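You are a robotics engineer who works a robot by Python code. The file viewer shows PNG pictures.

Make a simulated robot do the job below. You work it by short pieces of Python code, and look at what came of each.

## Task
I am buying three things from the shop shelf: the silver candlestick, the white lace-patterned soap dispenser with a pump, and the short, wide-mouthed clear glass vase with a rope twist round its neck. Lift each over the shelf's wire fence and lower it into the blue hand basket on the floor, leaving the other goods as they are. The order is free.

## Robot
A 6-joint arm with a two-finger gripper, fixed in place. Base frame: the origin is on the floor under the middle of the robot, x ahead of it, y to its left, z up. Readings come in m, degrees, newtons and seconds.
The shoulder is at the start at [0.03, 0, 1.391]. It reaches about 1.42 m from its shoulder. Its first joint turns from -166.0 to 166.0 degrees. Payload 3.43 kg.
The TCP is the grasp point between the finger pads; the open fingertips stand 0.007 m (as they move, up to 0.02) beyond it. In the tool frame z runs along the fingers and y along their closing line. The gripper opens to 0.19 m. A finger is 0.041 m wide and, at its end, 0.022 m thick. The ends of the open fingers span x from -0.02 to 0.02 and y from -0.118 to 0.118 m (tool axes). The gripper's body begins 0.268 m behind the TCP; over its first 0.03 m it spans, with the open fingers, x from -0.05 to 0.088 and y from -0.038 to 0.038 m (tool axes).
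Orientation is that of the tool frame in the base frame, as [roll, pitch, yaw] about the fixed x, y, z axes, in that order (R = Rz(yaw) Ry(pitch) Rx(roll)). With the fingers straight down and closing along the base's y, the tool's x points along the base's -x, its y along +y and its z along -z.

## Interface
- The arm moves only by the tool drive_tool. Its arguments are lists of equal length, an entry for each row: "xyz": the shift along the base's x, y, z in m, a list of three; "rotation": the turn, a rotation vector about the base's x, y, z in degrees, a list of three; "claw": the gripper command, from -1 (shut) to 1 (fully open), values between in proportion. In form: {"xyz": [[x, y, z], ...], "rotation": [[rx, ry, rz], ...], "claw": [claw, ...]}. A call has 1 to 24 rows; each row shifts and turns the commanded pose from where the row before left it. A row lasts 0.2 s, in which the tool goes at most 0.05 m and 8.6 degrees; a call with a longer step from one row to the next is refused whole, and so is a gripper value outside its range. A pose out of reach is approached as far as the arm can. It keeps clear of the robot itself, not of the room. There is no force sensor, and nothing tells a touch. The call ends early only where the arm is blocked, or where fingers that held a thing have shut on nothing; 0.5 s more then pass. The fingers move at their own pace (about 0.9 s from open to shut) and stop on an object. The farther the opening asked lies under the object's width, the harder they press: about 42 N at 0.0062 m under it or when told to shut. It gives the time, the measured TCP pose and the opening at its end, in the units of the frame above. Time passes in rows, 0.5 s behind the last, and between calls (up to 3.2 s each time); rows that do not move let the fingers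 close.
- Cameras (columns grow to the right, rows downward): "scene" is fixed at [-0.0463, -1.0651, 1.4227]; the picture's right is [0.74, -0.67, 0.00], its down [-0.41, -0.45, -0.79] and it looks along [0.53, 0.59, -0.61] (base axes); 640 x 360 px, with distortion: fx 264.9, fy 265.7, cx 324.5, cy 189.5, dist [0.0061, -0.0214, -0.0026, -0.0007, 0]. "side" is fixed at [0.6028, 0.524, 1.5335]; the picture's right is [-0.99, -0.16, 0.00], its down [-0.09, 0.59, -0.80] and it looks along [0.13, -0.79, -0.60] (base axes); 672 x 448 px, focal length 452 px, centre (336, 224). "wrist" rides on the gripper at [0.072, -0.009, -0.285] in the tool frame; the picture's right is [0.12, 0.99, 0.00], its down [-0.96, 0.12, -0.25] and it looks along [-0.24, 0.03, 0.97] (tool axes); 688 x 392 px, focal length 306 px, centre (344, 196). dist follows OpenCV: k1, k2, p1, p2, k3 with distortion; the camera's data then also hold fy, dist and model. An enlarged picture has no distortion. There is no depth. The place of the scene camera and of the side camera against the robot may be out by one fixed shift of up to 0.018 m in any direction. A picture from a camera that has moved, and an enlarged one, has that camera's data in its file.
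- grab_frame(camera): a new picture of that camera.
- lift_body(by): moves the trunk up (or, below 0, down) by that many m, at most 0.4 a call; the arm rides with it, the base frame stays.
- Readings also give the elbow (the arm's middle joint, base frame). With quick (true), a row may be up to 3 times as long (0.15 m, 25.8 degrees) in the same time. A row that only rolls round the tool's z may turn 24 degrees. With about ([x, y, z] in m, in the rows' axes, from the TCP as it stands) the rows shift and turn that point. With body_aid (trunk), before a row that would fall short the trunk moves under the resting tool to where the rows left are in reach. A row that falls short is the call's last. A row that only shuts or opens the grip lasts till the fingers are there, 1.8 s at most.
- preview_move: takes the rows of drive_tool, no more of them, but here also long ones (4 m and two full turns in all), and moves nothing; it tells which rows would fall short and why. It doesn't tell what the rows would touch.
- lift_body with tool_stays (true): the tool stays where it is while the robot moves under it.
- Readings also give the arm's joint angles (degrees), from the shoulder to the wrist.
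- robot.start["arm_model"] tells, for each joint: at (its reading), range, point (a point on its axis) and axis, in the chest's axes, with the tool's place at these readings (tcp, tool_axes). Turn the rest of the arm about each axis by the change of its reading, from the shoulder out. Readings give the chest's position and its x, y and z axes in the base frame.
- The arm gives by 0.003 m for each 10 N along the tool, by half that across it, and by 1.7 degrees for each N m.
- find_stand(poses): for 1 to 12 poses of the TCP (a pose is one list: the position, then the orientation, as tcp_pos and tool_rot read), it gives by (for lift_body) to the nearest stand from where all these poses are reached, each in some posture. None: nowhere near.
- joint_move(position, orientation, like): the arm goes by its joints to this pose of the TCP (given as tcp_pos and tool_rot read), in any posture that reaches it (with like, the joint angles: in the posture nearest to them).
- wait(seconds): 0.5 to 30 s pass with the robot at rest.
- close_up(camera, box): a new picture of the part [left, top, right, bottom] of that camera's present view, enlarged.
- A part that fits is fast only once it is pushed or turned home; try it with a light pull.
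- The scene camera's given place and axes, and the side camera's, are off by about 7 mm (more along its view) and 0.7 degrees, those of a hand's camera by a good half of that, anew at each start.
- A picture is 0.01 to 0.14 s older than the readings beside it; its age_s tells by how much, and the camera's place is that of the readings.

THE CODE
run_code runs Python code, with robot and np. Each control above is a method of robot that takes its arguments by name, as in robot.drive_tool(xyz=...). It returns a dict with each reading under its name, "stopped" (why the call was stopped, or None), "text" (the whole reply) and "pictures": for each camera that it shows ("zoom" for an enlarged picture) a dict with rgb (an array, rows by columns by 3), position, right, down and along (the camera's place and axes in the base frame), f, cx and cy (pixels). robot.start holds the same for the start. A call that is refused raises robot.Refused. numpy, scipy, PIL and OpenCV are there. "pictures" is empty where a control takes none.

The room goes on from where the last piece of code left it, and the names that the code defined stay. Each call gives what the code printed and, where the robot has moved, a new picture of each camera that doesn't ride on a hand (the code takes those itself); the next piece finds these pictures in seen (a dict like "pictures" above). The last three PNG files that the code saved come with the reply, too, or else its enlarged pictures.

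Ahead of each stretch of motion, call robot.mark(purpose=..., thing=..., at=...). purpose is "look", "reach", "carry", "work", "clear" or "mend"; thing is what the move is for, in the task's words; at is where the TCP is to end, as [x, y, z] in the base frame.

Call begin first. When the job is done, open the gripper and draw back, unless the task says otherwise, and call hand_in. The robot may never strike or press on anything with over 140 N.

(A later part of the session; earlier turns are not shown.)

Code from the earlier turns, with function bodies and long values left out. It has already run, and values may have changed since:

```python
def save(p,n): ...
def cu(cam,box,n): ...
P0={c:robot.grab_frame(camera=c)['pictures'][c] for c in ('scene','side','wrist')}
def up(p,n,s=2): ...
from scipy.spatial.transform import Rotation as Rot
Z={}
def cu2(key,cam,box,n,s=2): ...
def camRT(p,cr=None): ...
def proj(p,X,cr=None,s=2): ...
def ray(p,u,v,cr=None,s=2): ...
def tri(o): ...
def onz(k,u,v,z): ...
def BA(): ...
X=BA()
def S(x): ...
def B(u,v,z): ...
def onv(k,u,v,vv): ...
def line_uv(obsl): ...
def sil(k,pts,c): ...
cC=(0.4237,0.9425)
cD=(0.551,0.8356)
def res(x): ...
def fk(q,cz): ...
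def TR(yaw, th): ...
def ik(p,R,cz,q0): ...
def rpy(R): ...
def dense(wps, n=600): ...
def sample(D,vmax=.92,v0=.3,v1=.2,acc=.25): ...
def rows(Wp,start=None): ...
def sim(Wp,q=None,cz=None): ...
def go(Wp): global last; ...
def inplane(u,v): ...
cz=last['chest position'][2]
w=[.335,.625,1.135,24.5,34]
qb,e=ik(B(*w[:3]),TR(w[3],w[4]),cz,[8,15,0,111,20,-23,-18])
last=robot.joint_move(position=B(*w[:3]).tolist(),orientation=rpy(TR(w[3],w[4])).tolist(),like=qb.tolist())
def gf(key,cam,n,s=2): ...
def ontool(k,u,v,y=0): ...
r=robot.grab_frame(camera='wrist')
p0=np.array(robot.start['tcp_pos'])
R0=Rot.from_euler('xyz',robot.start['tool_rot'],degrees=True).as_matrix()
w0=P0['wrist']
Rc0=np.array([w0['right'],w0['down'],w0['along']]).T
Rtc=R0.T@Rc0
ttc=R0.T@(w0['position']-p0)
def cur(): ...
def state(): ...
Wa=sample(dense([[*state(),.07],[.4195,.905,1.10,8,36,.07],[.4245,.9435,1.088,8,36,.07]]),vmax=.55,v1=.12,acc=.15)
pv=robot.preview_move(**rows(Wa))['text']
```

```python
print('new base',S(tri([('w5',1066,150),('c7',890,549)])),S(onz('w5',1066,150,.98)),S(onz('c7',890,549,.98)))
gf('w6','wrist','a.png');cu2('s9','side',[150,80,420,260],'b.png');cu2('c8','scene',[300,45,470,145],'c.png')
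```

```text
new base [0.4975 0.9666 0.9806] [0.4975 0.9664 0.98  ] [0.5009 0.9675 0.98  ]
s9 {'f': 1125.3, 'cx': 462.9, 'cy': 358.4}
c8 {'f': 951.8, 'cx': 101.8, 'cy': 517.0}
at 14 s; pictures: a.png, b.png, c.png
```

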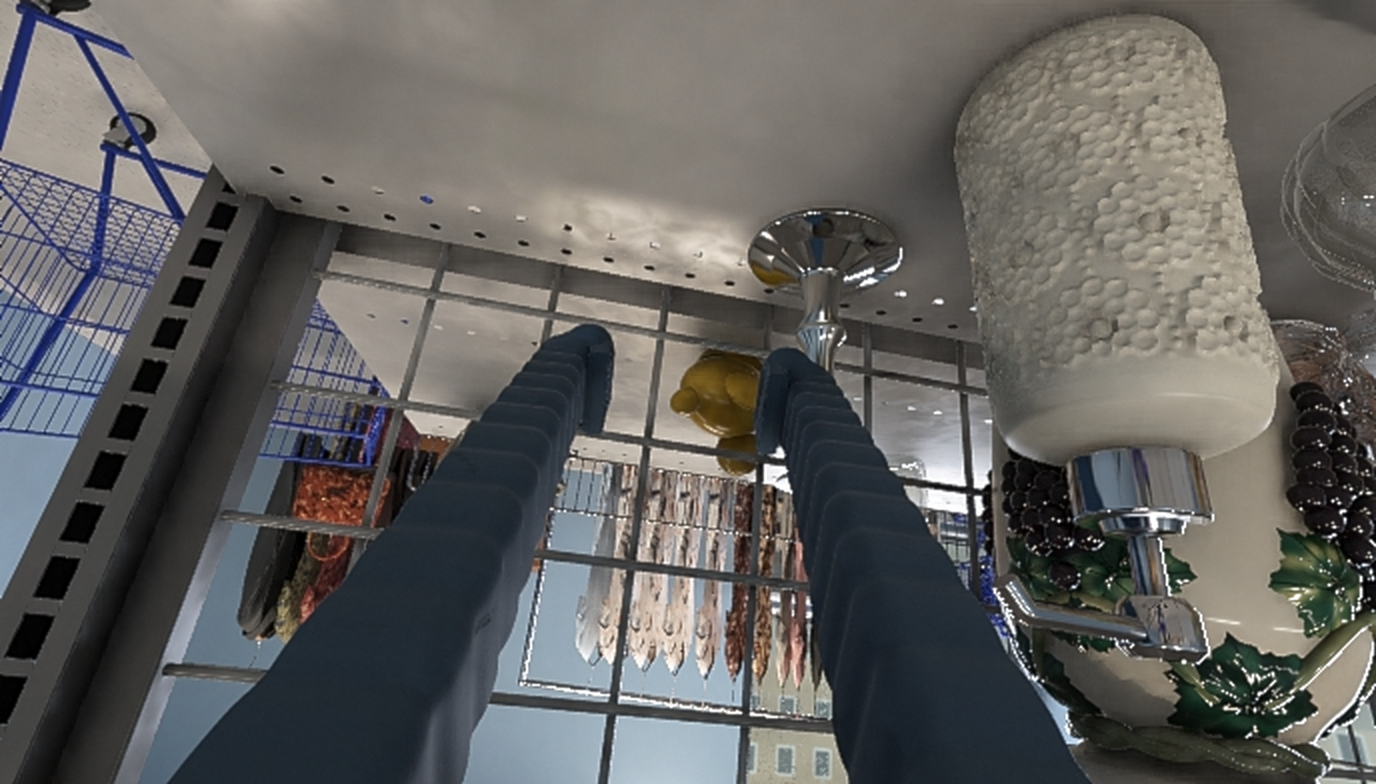

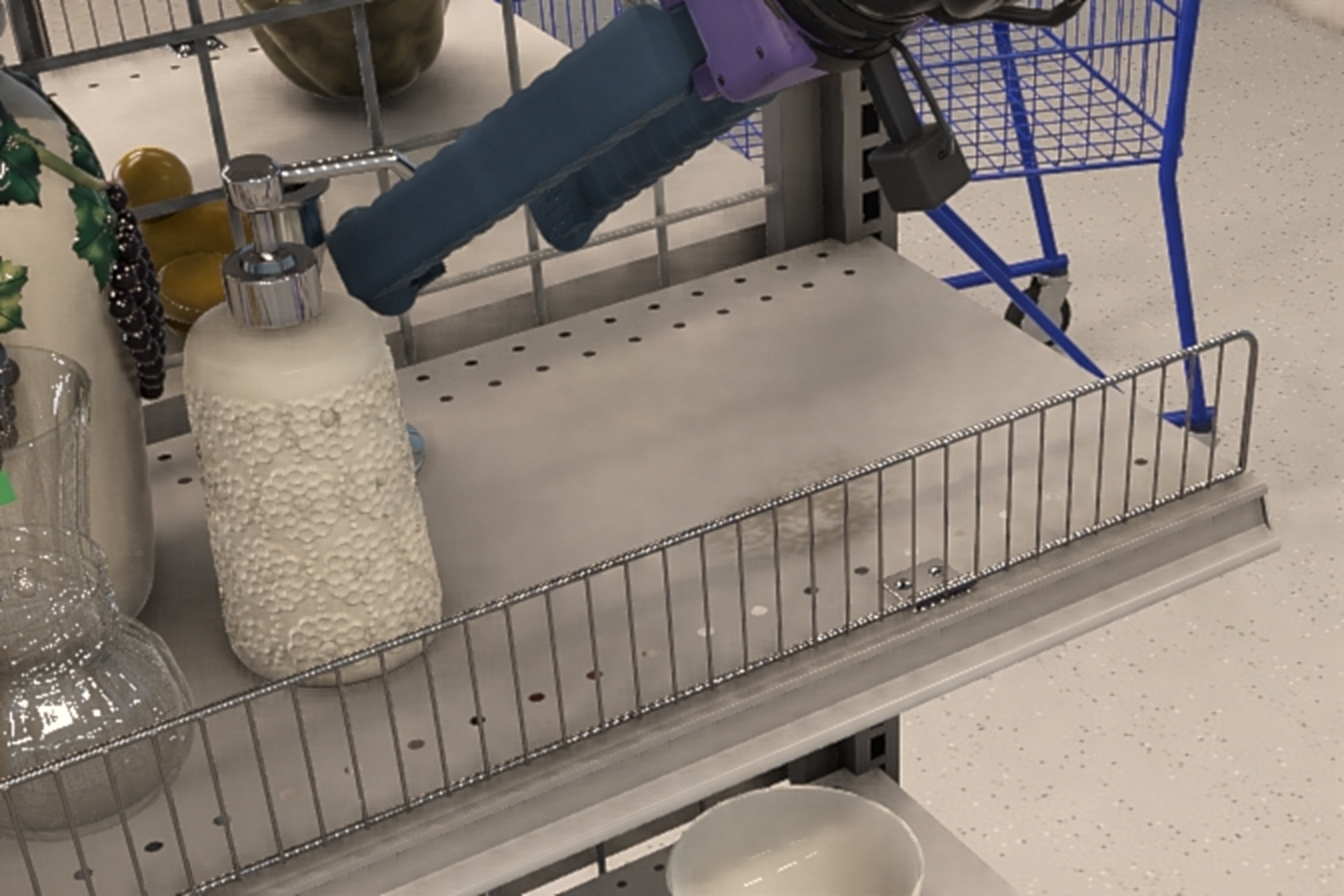

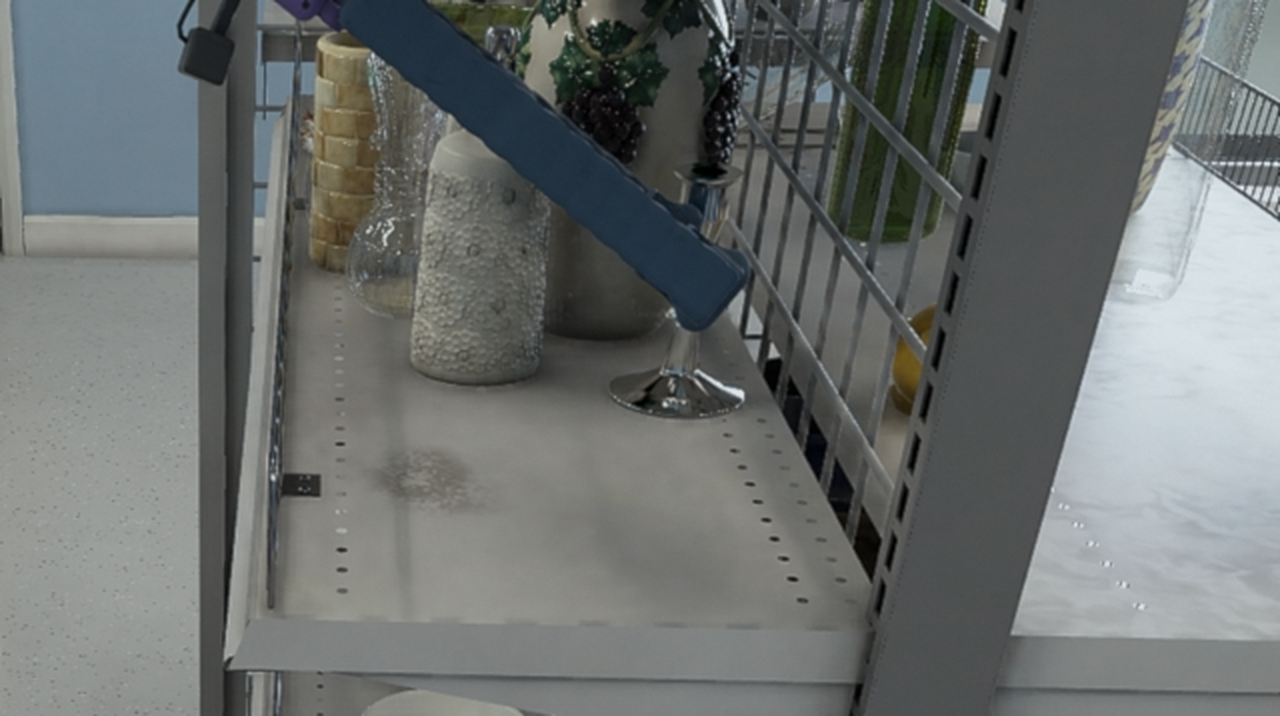

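```python
print('spout',S(tri([('w6',1005,585),('s9',413,172)])),'pump',S(tri([('w6',1165,650),('s9',251,167)])))
print(sil('w6',[(955,140),(1225,100),(1276,380),(990,390)],cD))
camcur=cur
def cur():
    return np.array(last['tcp_pos']),Rot.from_euler('xyz',last['tool_rot'],degrees=True).as_matrix()
cC=(0.4978,0.9666)
robot.mark(purpose='reach',thing='white lace-patterned soap dispenser',at=B(*cD,1.089).round(3).tolist())
Wa=sample(dense([[*state(),.07],[.412,.85,1.11,8,36,.07],[.425,.775,1.13,10,38,.07],[.475,.735,1.145,13,41,.09],[.527,.745,1.14,15,42,.102]]),vmax=.75)
sim(Wa);pv=robot.preview_move(**rows(Wa))['text'];print(pv)
if pv.startswith('every'): go(Wa)
print(state(),S(camcur()[0]))
gf('w7','wrist','a.png');cu2('s10','side',[60,60,330,260],'b.png');cu2('c9','scene',[300,45,470,145],'c.png')
```

```text
spout [0.4926 0.8253 1.1759] pump [0.5508 0.836  1.1879]
[(0.0454, 0.0051), (-0.0434, 0.0289), (-0.0371, 0.133), (0.0403, 0.1249)]
[ 0.418  0.924  1.092  7.452 36.     0.07 ] [ 13.  27.   0.  99.  97. -20. -83.] 0.0 upper gap 0.041
[ 0.414  0.895  1.099  7.599 36.     0.07 ] [ 12.  24.   0. 103.  95. -20. -80.] 0.0 upper gap 0.053
[ 0.412  0.861  1.107  7.885 36.     0.07 ] [ 11.  21.   0. 107.  93. -21. -77.] 0.0 upper gap 0.066
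[ 0.413  0.828  1.116  8.354 36.241  0.07 ] [  9.  18.   0. 110.  94. -22. -77.] 0.0 upper gap 0.078
[ 0.419  0.795  1.124  9.25  37.202  0.07 ] [  7.  16.   0. 112.  98. -23. -81.] 0.0 upper gap 0.086
[ 0.431  0.764  1.134 10.55  38.585  0.072] [  5.  13.   0. 112. 106. -23. -88.] 0.0 upper gap 0.097
[ 0.456  0.741  1.143 12.039 40.184  0.083] [  3.  13.   0. 111. 115. -25. -96.] 0.0 upper gap 0.105
[ 0.489  0.735  1.145 13.614 41.383  0.094] [   1.   14.    0.  108.  121.  -26. -103.] 0.0 upper gap 0.103
[ 0.514  0.74   1.142 14.558 41.867  0.099] [   0.   16.    0.  105.  123.  -27. -105.] 0.0 upper gap 0.096
[ 0.527  0.745  1.14  15.    42.     0.102] [   0.   17.    0.  103.  124.  -27. -106.] 0.0 upper gap 0.090
every row is in reach
time: 16.8
tcp_pos: [0.8964, -0.1521, 1.1391]
tool_rot: [-179.9, 48.2, 149.7]
opening: 0.1024
joint angles: [-0.3, 16.5, 0.0, 103.8, 123.5, -27.1, -105.2]
elbow: [0.235, 0.0019, 1.5972]
joints allow a turn about the tool's z of: [280.0, -60.0]
trunk travel left (down, up): [-0.038, 0.402]
chest position: [0.001, -0.0004, 1.0612]
chest axes: [[1.0, 0.0, -0.0004], [0.0, 1.0, 0.0], [0.0004, 0.0, 1.0]]
shelf frame [0.5263 0.7414 1.1391]
[np.float64(0.5262995772371474), np.float64(0.7414014600740951), np.float64(1.1391), np.float64(14.565857628052086), np.float64(41.79992197484462)] [0.5271 0.7406 1.1417]
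s10 {'f': 1012.7, 'cx': 651.8, 'cy': 367.4}
c9 {'f': 951.8, 'cx': 101.8, 'cy': 517.0}
at 17 s; pictures: scene, side, a.png, b.png, c.png
```

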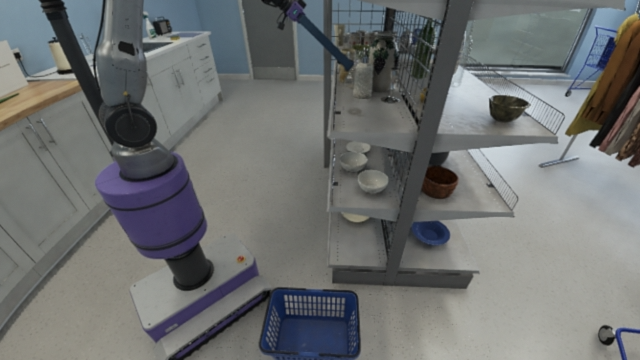

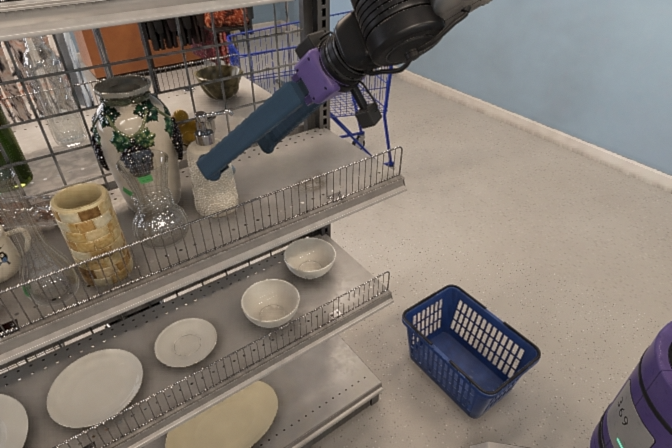

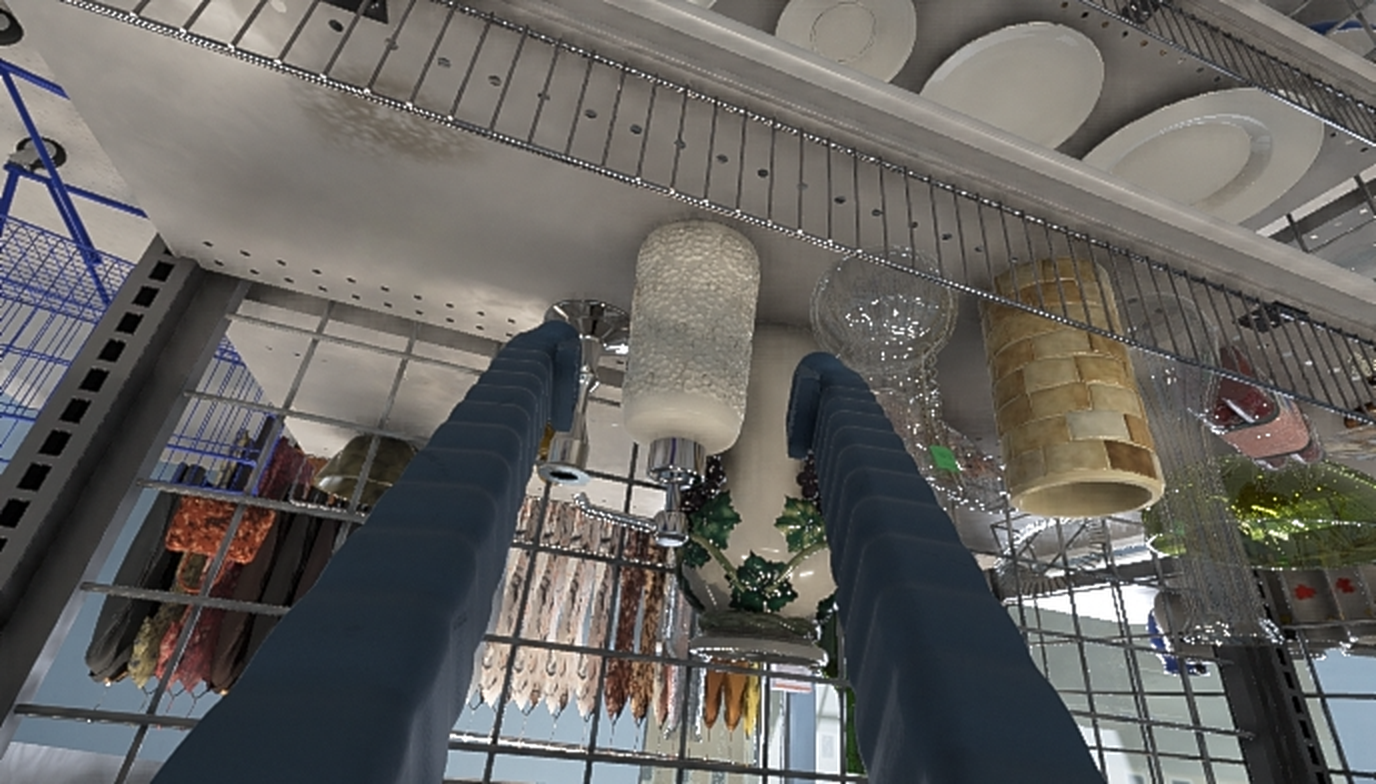

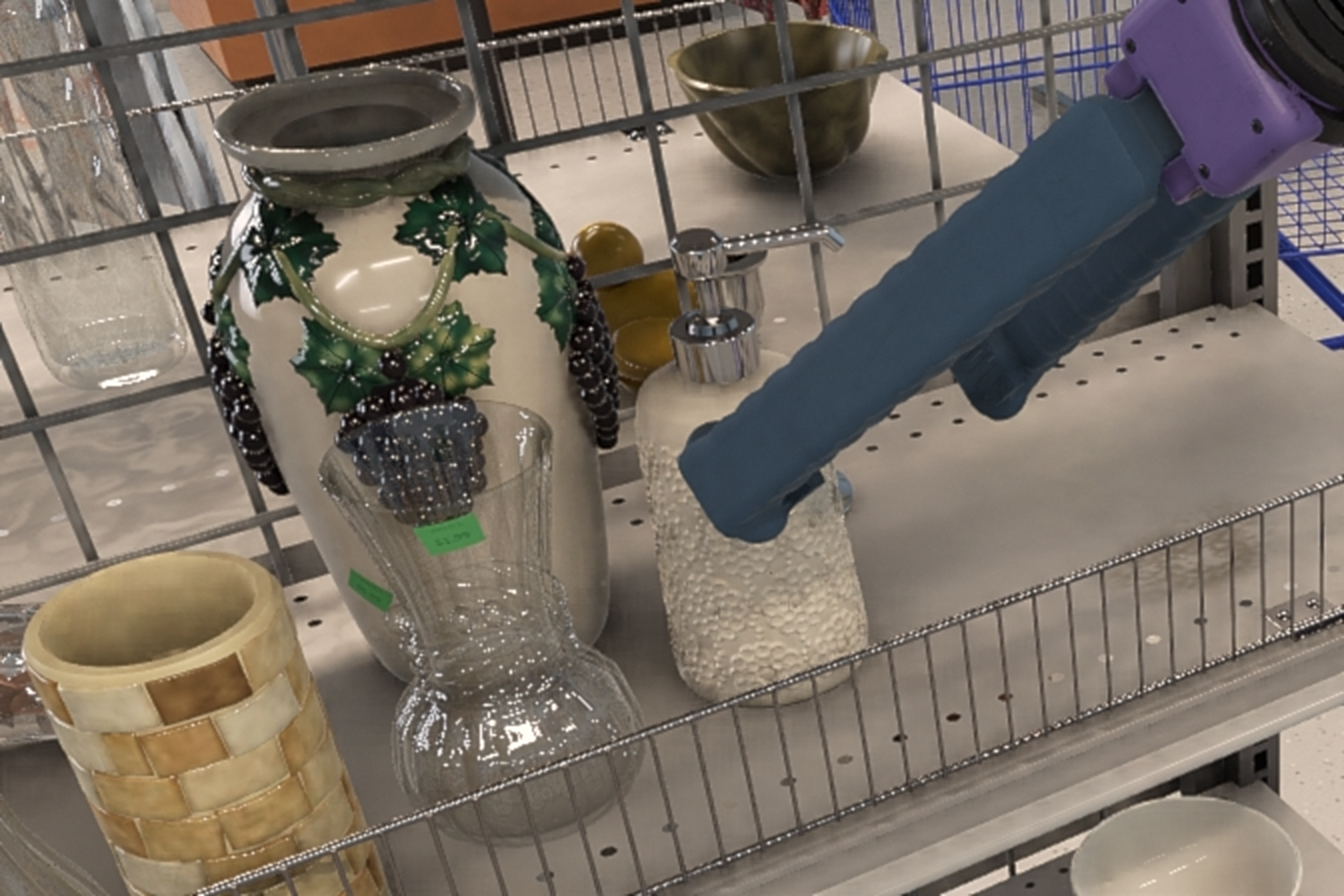

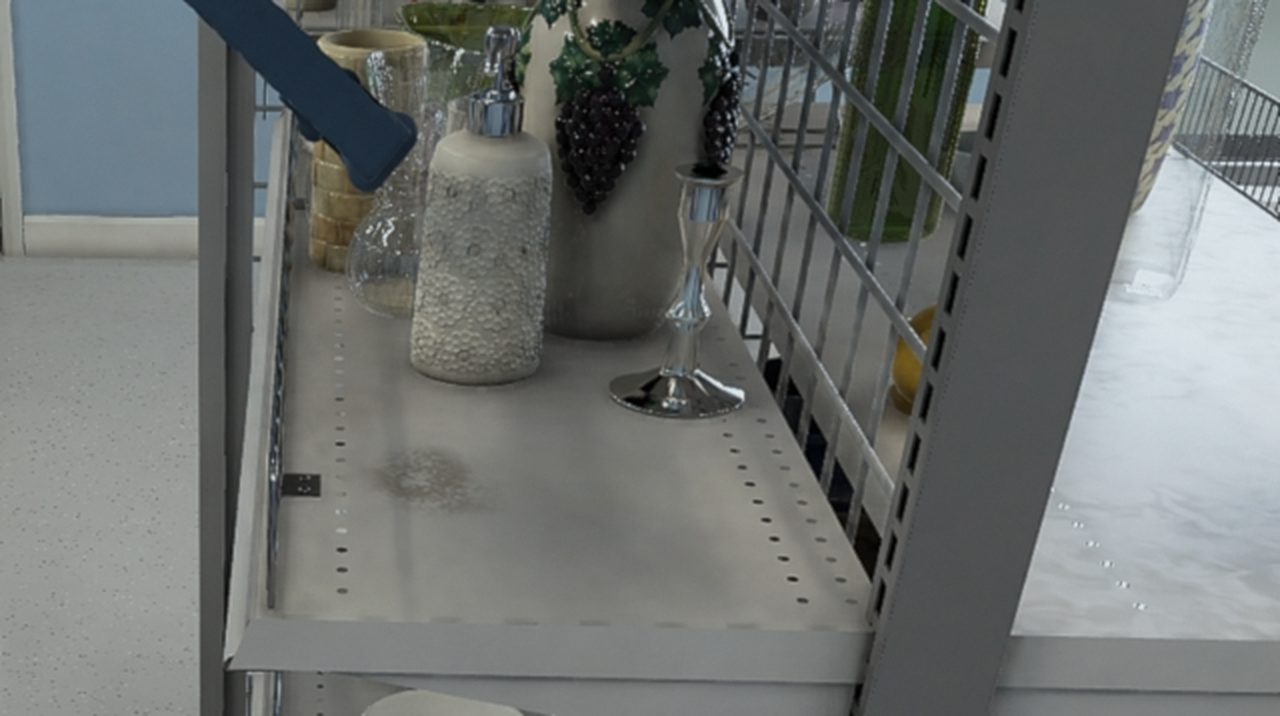

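```python
print(sil('w7',[(637,255),(761,270),(624,410),(745,420)],cD),'cand top',S(tri([('w7',564,475),('c9',709,173)])))
cmd=(B(.5263,.742,1.1403),TR(14.7,41.9))
meas=cur
def cur(): return cmd
def go(Wp):
    global last,cmd
    for i in range(0,len(Wp),24):
        ch=Wp[i:i+24];last=robot.drive_tool(**rows(ch));cmd=(B(*ch[-1][:3]),TR(*ch[-1][3:5]))
        if last['stopped'] or np.linalg.norm(meas()[0]-cmd[0])>.015: print('STOPPED/OFF',last['stopped']);cmd=meas();print(last['text']);return False
    print(last['text']);print('shelf frame',S(last['tcp_pos']),'cmd',S(cmd[0]));return True
Wa=sample(dense([[*state(),.102],[.5395,.79,1.113,15,42,.102],[.5518,.838,1.088,15,42,.102]]),vmax=.55,v1=.12,acc=.15)
sim(Wa);go(Wa)
gf('w8','wrist','a.png');cu2('s10','side',[60,60,330,260],'b.png');cu2('c9','scene',[300,45,470,145],'c.png')
```

```text
[(0.0452, 0.0085), (-0.0461, 0.01), (0.0372, 0.132), (-0.0405, 0.1302)] cand top [0.497  0.9662 1.1186]
[ 0.53   0.756  1.132 14.832 41.944  0.102] [   0.   18.    0.  103.  124.  -26. -106.] 0.0 upper gap 0.084
[ 0.536  0.776  1.121 14.968 41.989  0.102] [   1.   20.    0.  101.  124.  -25. -106.] 0.0 upper gap 0.074
[ 0.542  0.798  1.109 15.    42.     0.102] [   2.   23.    0.   99.  124.  -24. -107.] 0.0 upper gap 0.068
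[ 0.547  0.817  1.099 15.    42.     0.102] [   3.   25.    0.   97.  124.  -24. -108.] 0.0 upper gap 0.062
[ 0.55   0.83   1.092 15.    42.     0.102] [   4.   26.    0.   95.  124.  -23. -108.] 0.0 upper gap 0.058
[ 0.552  0.838  1.088 15.    42.     0.102] [   4.   27.    0.   95.  124.  -23. -109.] 0.0 upper gap 0.056
time: 18.4
tcp_pos: [0.9845, -0.2016, 1.0881]
tool_rot: [179.8, 48.1, 150.2]
opening: 0.1024
joint angles: [4.3, 26.6, 0.0, 94.6, 125.2, -22.7, -109.8]
elbow: [0.3227, -0.021, 1.5512]
joints allow a turn about the tool's z of: [280.0, -60.0]
trunk travel left (down, up): [-0.038, 0.402]
chest position: [0.0015, -0.0003, 1.0612]
chest axes: [[1.0, 0.0, -0.0008], [0.0, 1.0, -0.0001], [0.0008, 0.0001, 1.0]]
shelf frame [0.5536 0.8387 1.0881] cmd [0.5518 0.838  1.088 ]
s10 {'f': 1012.7, 'cx': 651.8, 'cy': 367.4}
c9 {'f': 951.8, 'cx': 101.8, 'cy': 517.0}
at 18 s; pictures: scene, side, a.png, b.png, c.png
```

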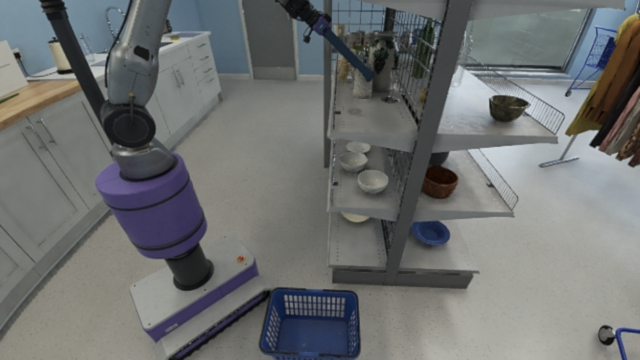

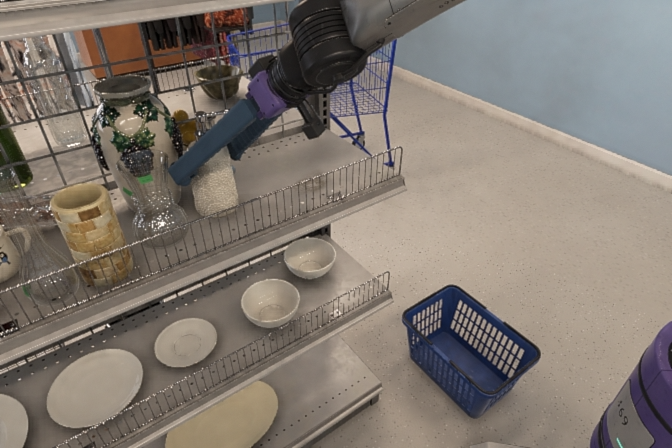

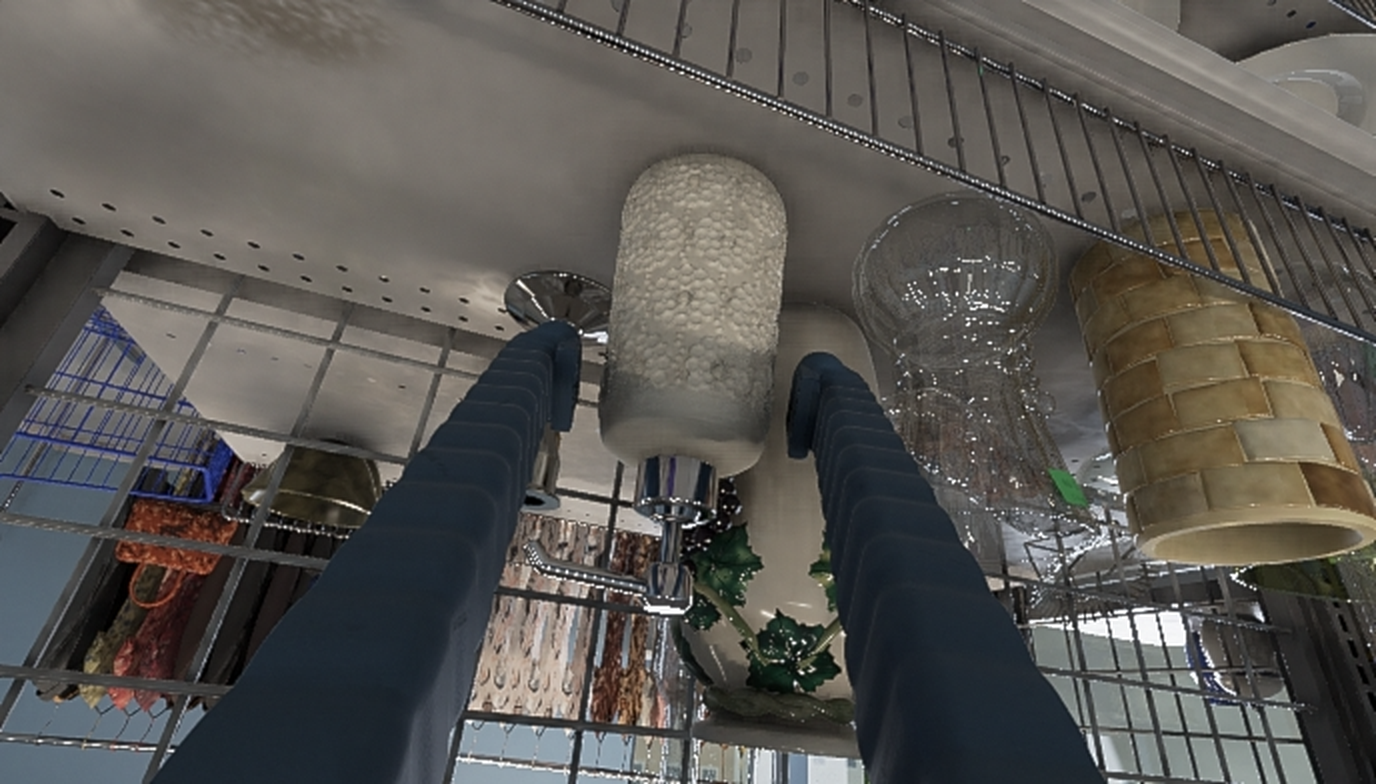

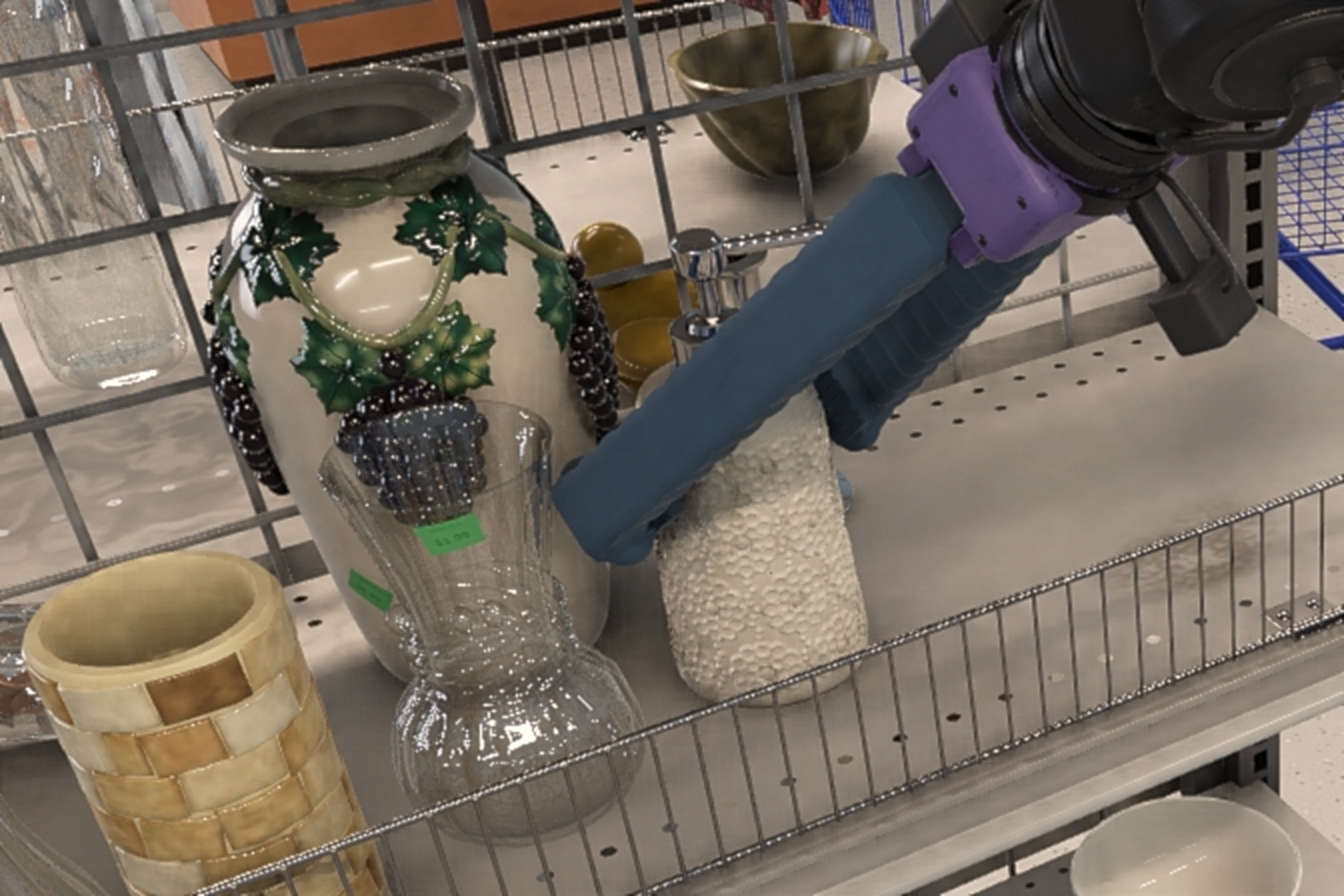

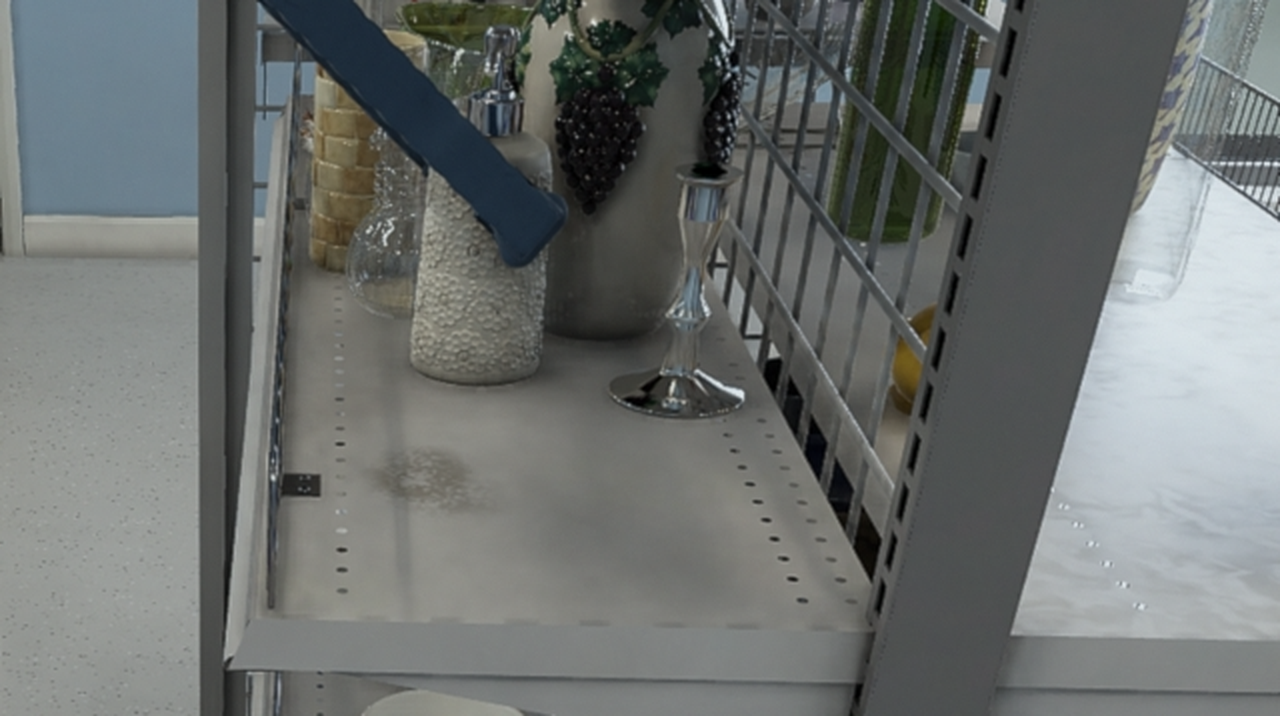

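```python
def grip(o):
    global last
    last=robot.drive_tool(xyz=[[0,0,0]],rotation=[[0,0,0]],claw=[float(o/.095-1)]);print('opening',last['opening'],last['stopped'],S(last['tcp_pos']))
grip(0)
if .07<last['opening']<.09:
    robot.mark(purpose='carry',thing='white lace-patterned soap dispenser',at=B(-.25,.742,.114).round(3).tolist())
    Wa=sample(dense([[*state(),0],[.549,.828,1.115,15,42,0],[.541,.80,1.165,15,42,0],[.534,.775,1.198,14,42,0]]),vmax=.6,v0=.2,acc=.15)
    sim(Wa);go(Wa)
gf('w9','wrist','a.png');cu2('s11','side',[60,20,330,260],'b.png');cu2('c10','scene',[280,0,470,130],'c.png')
```

```text
opening 0.077 None [0.5529 0.839  1.0896]
[ 0.551  0.834  1.099 15.    42.     0.   ] [   4.   26.    0.   94.  126.  -24. -111.] 0.0 upper gap 0.050
[ 0.549  0.828  1.115 15.    42.     0.   ] [   4.   25.    0.   94.  129.  -25. -113.] 0.0 upper gap 0.043
[ 0.546  0.818  1.135 15.    42.     0.   ] [   3.   23.    0.   94.  131.  -26. -116.] 0.0 upper gap 0.035
[ 0.542  0.805  1.157 15.    42.     0.   ] [   3.   21.    0.   94.  134.  -28. -118.] 0.0 upper gap 0.029
[ 0.539  0.793  1.176 14.858 42.     0.   ] [   2.   20.    0.   94.  135.  -30. -120.] 0.0 upper gap 0.037
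[ 0.536  0.782  1.189 14.387 42.     0.   ] [   2.   18.    0.   94.  136.  -31. -120.] 0.0 upper gap 0.047
[ 0.534  0.775  1.198 14.    42.     0.   ] [   1.   18.    0.   94.  136.  -32. -120.] 0.0 upper gap 0.046
time: 21.5
tcp_pos: [0.9262, -0.1716, 1.1982]
tool_rot: [-179.8, 48.0, 149.8]
opening: 0.077
joint angles: [1.4, 17.4, 0.0, 93.9, 137.2, -32.0, -121.7]
elbow: [0.2435, -0.0068, 1.5931]
joints allow a turn about the tool's z of: [290.0, -50.0]
trunk travel left (down, up): [-0.038, 0.402]
chest position: [0.0013, -0.0005, 1.0606]
chest axes: [[1.0, 0.0, -0.0013], [0.0, 1.0, 0.0002], [0.0013, -0.0002, 1.0]]
shelf frame [0.5336 0.7763 1.1982] cmd [0.534 0.775 1.198]
s11 {'f': 843.9, 'cx': 599.2, 'cy': 380.8}
c10 {'f': 728.0, 'cx': 179.4, 'cy': 520.8}
at 21 s; pictures: scene, side, a.png, b.png, c.png
```

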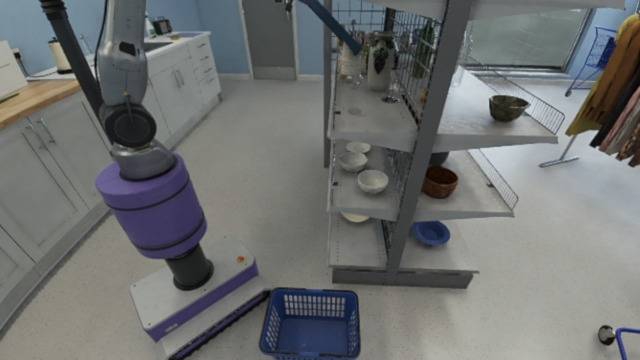

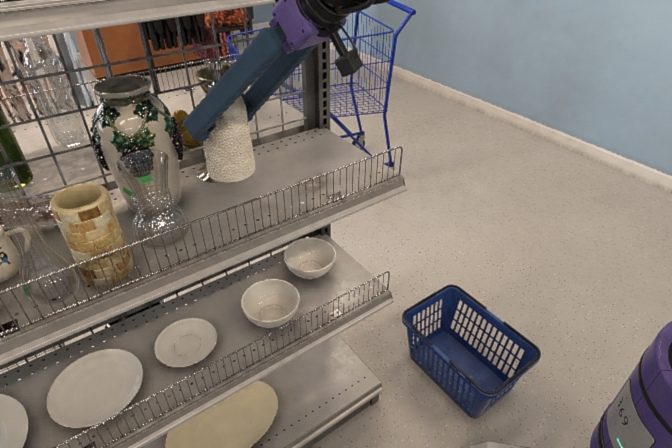

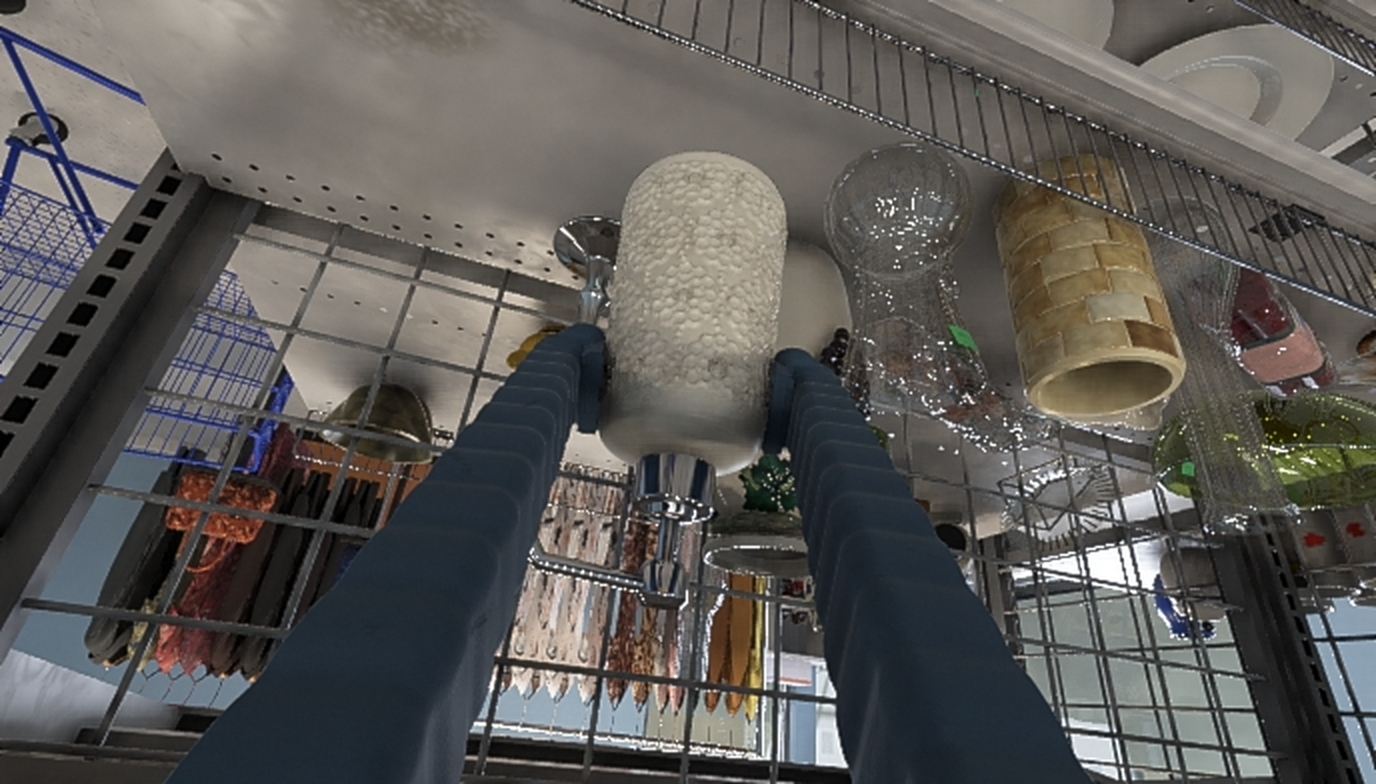

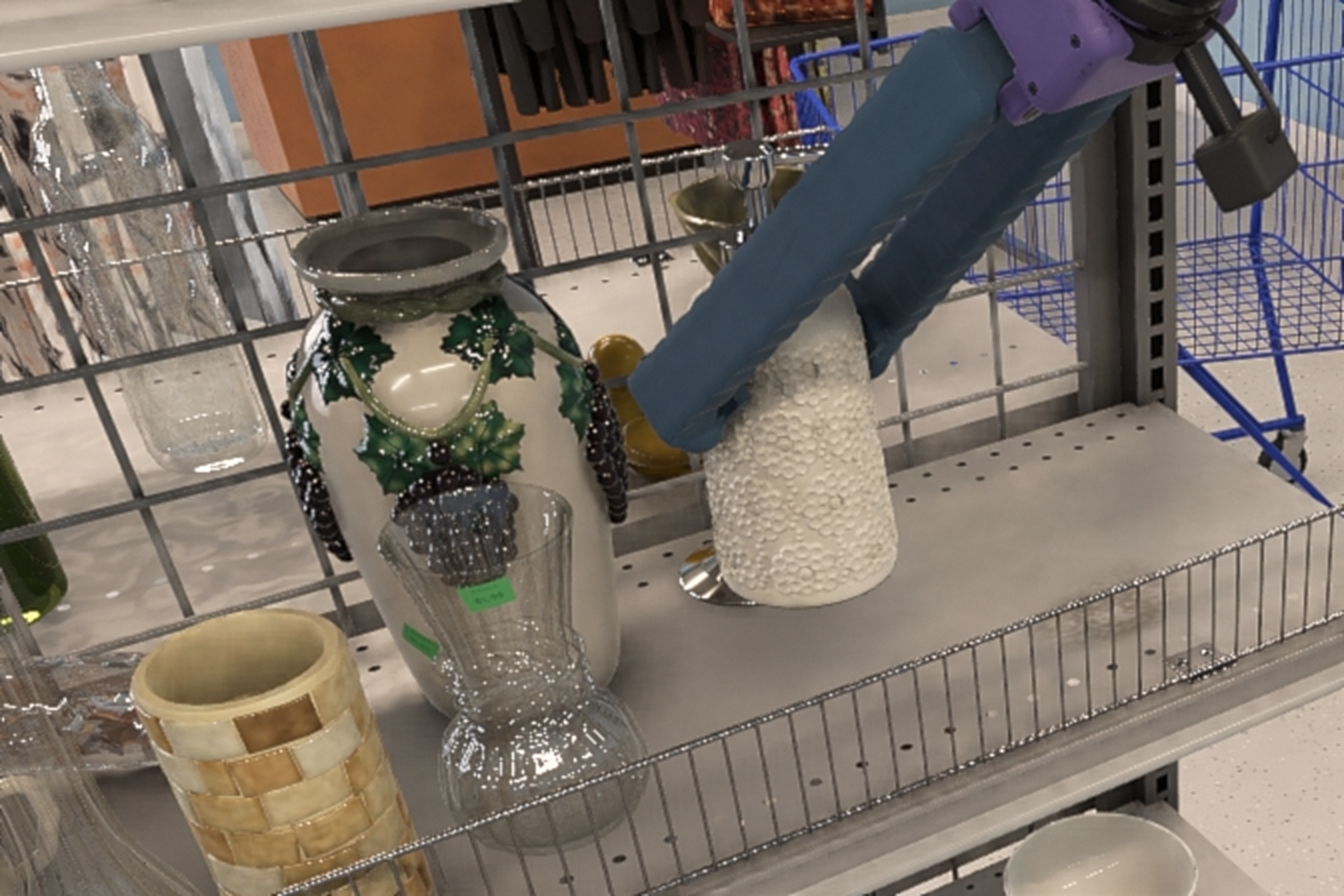

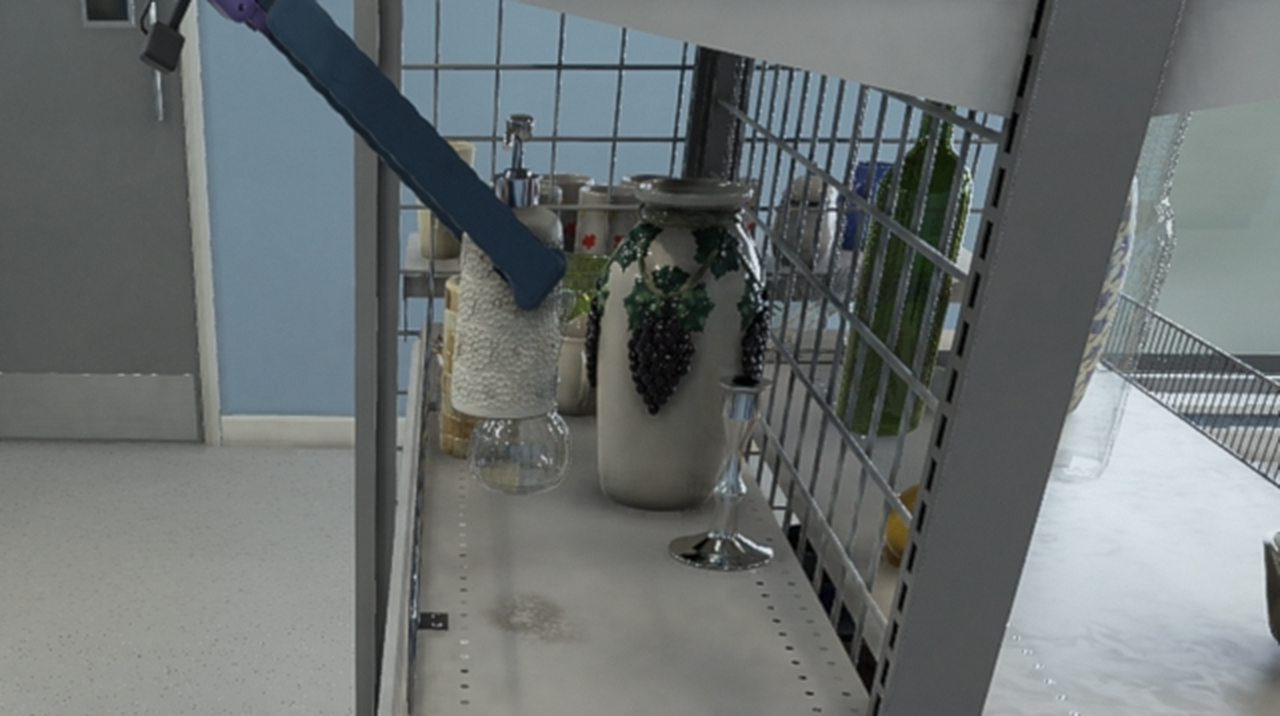

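```python
Wc=sample(dense([[*state(),0],[.50,.68,1.205,8,42,0],[.38,.62,1.205,-2,42,0],[.2,.615,1.18,-14,42,0],[.02,.68,1.10,-22,42,0],[-.15,.74,.92,-22,42,0],[-.21,.74,.76,-16,42,0]]),vmax=.98,v0=.3,v1=.35,acc=.3)
print(len(Wc));sim(Wc);pv=robot.preview_move(**rows(Wc[:24]))['text'];print(pv)
```

```text
24
[ 0.531  0.754  1.2   12.988 42.     0.   ] [  -1.   16.    0.   96.  134.  -34. -116.] 0.0 upper gap 0.059
[ 0.522  0.72   1.203 11.12  42.     0.   ] [  -3.   14.    0.   99.  131.  -36. -110.] 0.0 upper gap 0.082
[ 0.5    0.68   1.205  7.95  42.     0.   ] [  -6.   11.    0.  103.  128.  -40. -103.] 0.0 upper gap 0.110
[ 0.464  0.649  1.205  4.362 42.     0.   ] [ -8.   7.   0. 107. 126. -43. -98.] 0.0 upper gap 0.132
[ 0.421  0.629  1.205  1.045 42.     0.   ] [ -8.   4.   0. 111. 125. -45. -94.] 0.0 upper gap 0.148
[ 0.375  0.62   1.205 -2.369 42.     0.   ] [ -7.   2.   0. 114. 124. -47. -92.] 0.0 upper gap 0.153
[ 0.328  0.618  1.202 -5.81  42.     0.   ] [ -4.  -0.   0. 117. 124. -47. -91.] 0.0 upper gap 0.155
[ 0.281  0.616  1.196 -9.051 42.     0.   ] [ -2.  -2.   0. 120. 123. -47. -89.] 0.0 upper gap 0.159
[  0.235   0.615   1.187 -12.015  42.      0.   ] [  1.  -4.   0. 123. 122. -46. -88.] 0.0 upper gap 0.163
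[  0.189   0.615   1.177 -14.604  42.      0.   ] [  5.  -5.   0. 126. 121. -45. -87.] 0.0 upper gap 0.169
[  0.145   0.625   1.164 -17.108  42.      0.   ] [ 10.  -6.   0. 128. 119. -42. -86.] 0.0 upper gap 0.170
[  0.104   0.641   1.147 -19.357  42.      0.   ] [ 16.  -5.   0. 130. 116. -38. -84.] 0.0 upper gap 0.170
[  0.065   0.66    1.127 -21.083  42.      0.   ] [ 21.  -3.   0. 131. 111. -34. -82.] 0.0 upper gap 0.166
[  0.028   0.677   1.105 -21.969  42.      0.   ] [ 27.  -1.   0. 132. 105. -30. -78.] 0.0 upper gap 0.158
[ -0.009   0.691   1.079 -22.     42.      0.   ] [ 33.   1.   0. 134.  95. -25. -71.] 0.0 upper gap 0.169
[ -0.044   0.706   1.05  -22.     42.      0.   ] [ 38.   5.   0. 135.  80. -22. -59.] 0.0 upper gap 0.189
[ -0.076   0.719   1.019 -22.     42.      0.   ] [ 42.   8.   0. 136.  63. -20. -44.] 0.0 upper gap 0.211
[ -0.106   0.731   0.984 -22.     42.      0.   ] [ 47.  12.   0. 137.  45. -22. -29.] 0.0 upper gap 0.236
[ -0.134   0.738   0.947 -22.     42.      0.   ] [ 50.  17.   0. 138.  31. -25. -17.] 0.0 upper gap 0.264
[ -0.157   0.74    0.906 -21.91   42.      0.   ] [ 53.  22.   0. 139.  21. -30.  -9.] 0.0 upper gap 0.296
[ -0.177   0.74    0.863 -20.798  42.      0.   ] [ 57.  27.   0. 140.  12. -35.  -4.] 0.0 upper gap 0.334
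[ -0.194   0.74    0.819 -18.901  42.      0.   ] [ 60.  33.   0. 140.   4. -41.  -1.] 0.0 upper gap 0.376
[ -0.204   0.74    0.783 -17.13   42.      0.   ] [ 63.  37.   0. 140.  -0. -45.  -0.] 0.0 upper gap 0.412
[ -0.21   0.74   0.76 -16.    42.     0.  ] [ 64.  40.   0. 140.  -3. -48.  -0.] 0.0 upper gap 0.435
every row is in reach
at 21 s; pictures: scene, side
```

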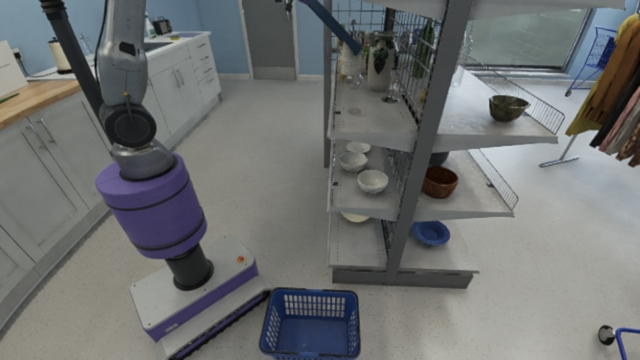

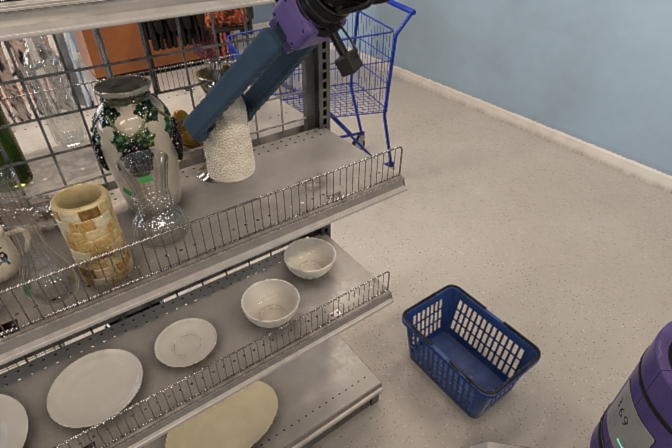

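```python
go(Wc)
gf('w10','wrist','a.png');cu2('s12','side',[340,150,600,430],'b.png');cu2('c11','scene',[220,240,400,360],'c.png')
```

```text
time: 27.0
tcp_pos: [0.3771, -0.6754, 0.7614]
tool_rot: [180.0, 47.9, 119.6]
opening: 0.077
joint angles: [64.5, 40.1, 0.0, 139.4, -4.1, -47.6, 0.0]
elbow: [0.2035, -0.3644, 1.4685]
joints allow a turn about the tool's z of: [170.0, -170.0]
trunk travel left (down, up): [-0.038, 0.402]
chest position: [0.0014, -0.0006, 1.0613]
chest axes: [[1.0, 0.0, -0.0006], [0.0, 1.0, 0.0005], [0.0006, -0.0005, 1.0]]
shelf frame [-0.2109  0.7442  0.7614] cmd [-0.21  0.74  0.76]
s12 {'f': 723.4, 'cx': 134.4, 'cy': 118.4}
c11 {'f': 784.5, 'cx': 362.8, 'cy': -149.4}
at 27 s; pictures: scene, side, a.png, b.png, c.png
```

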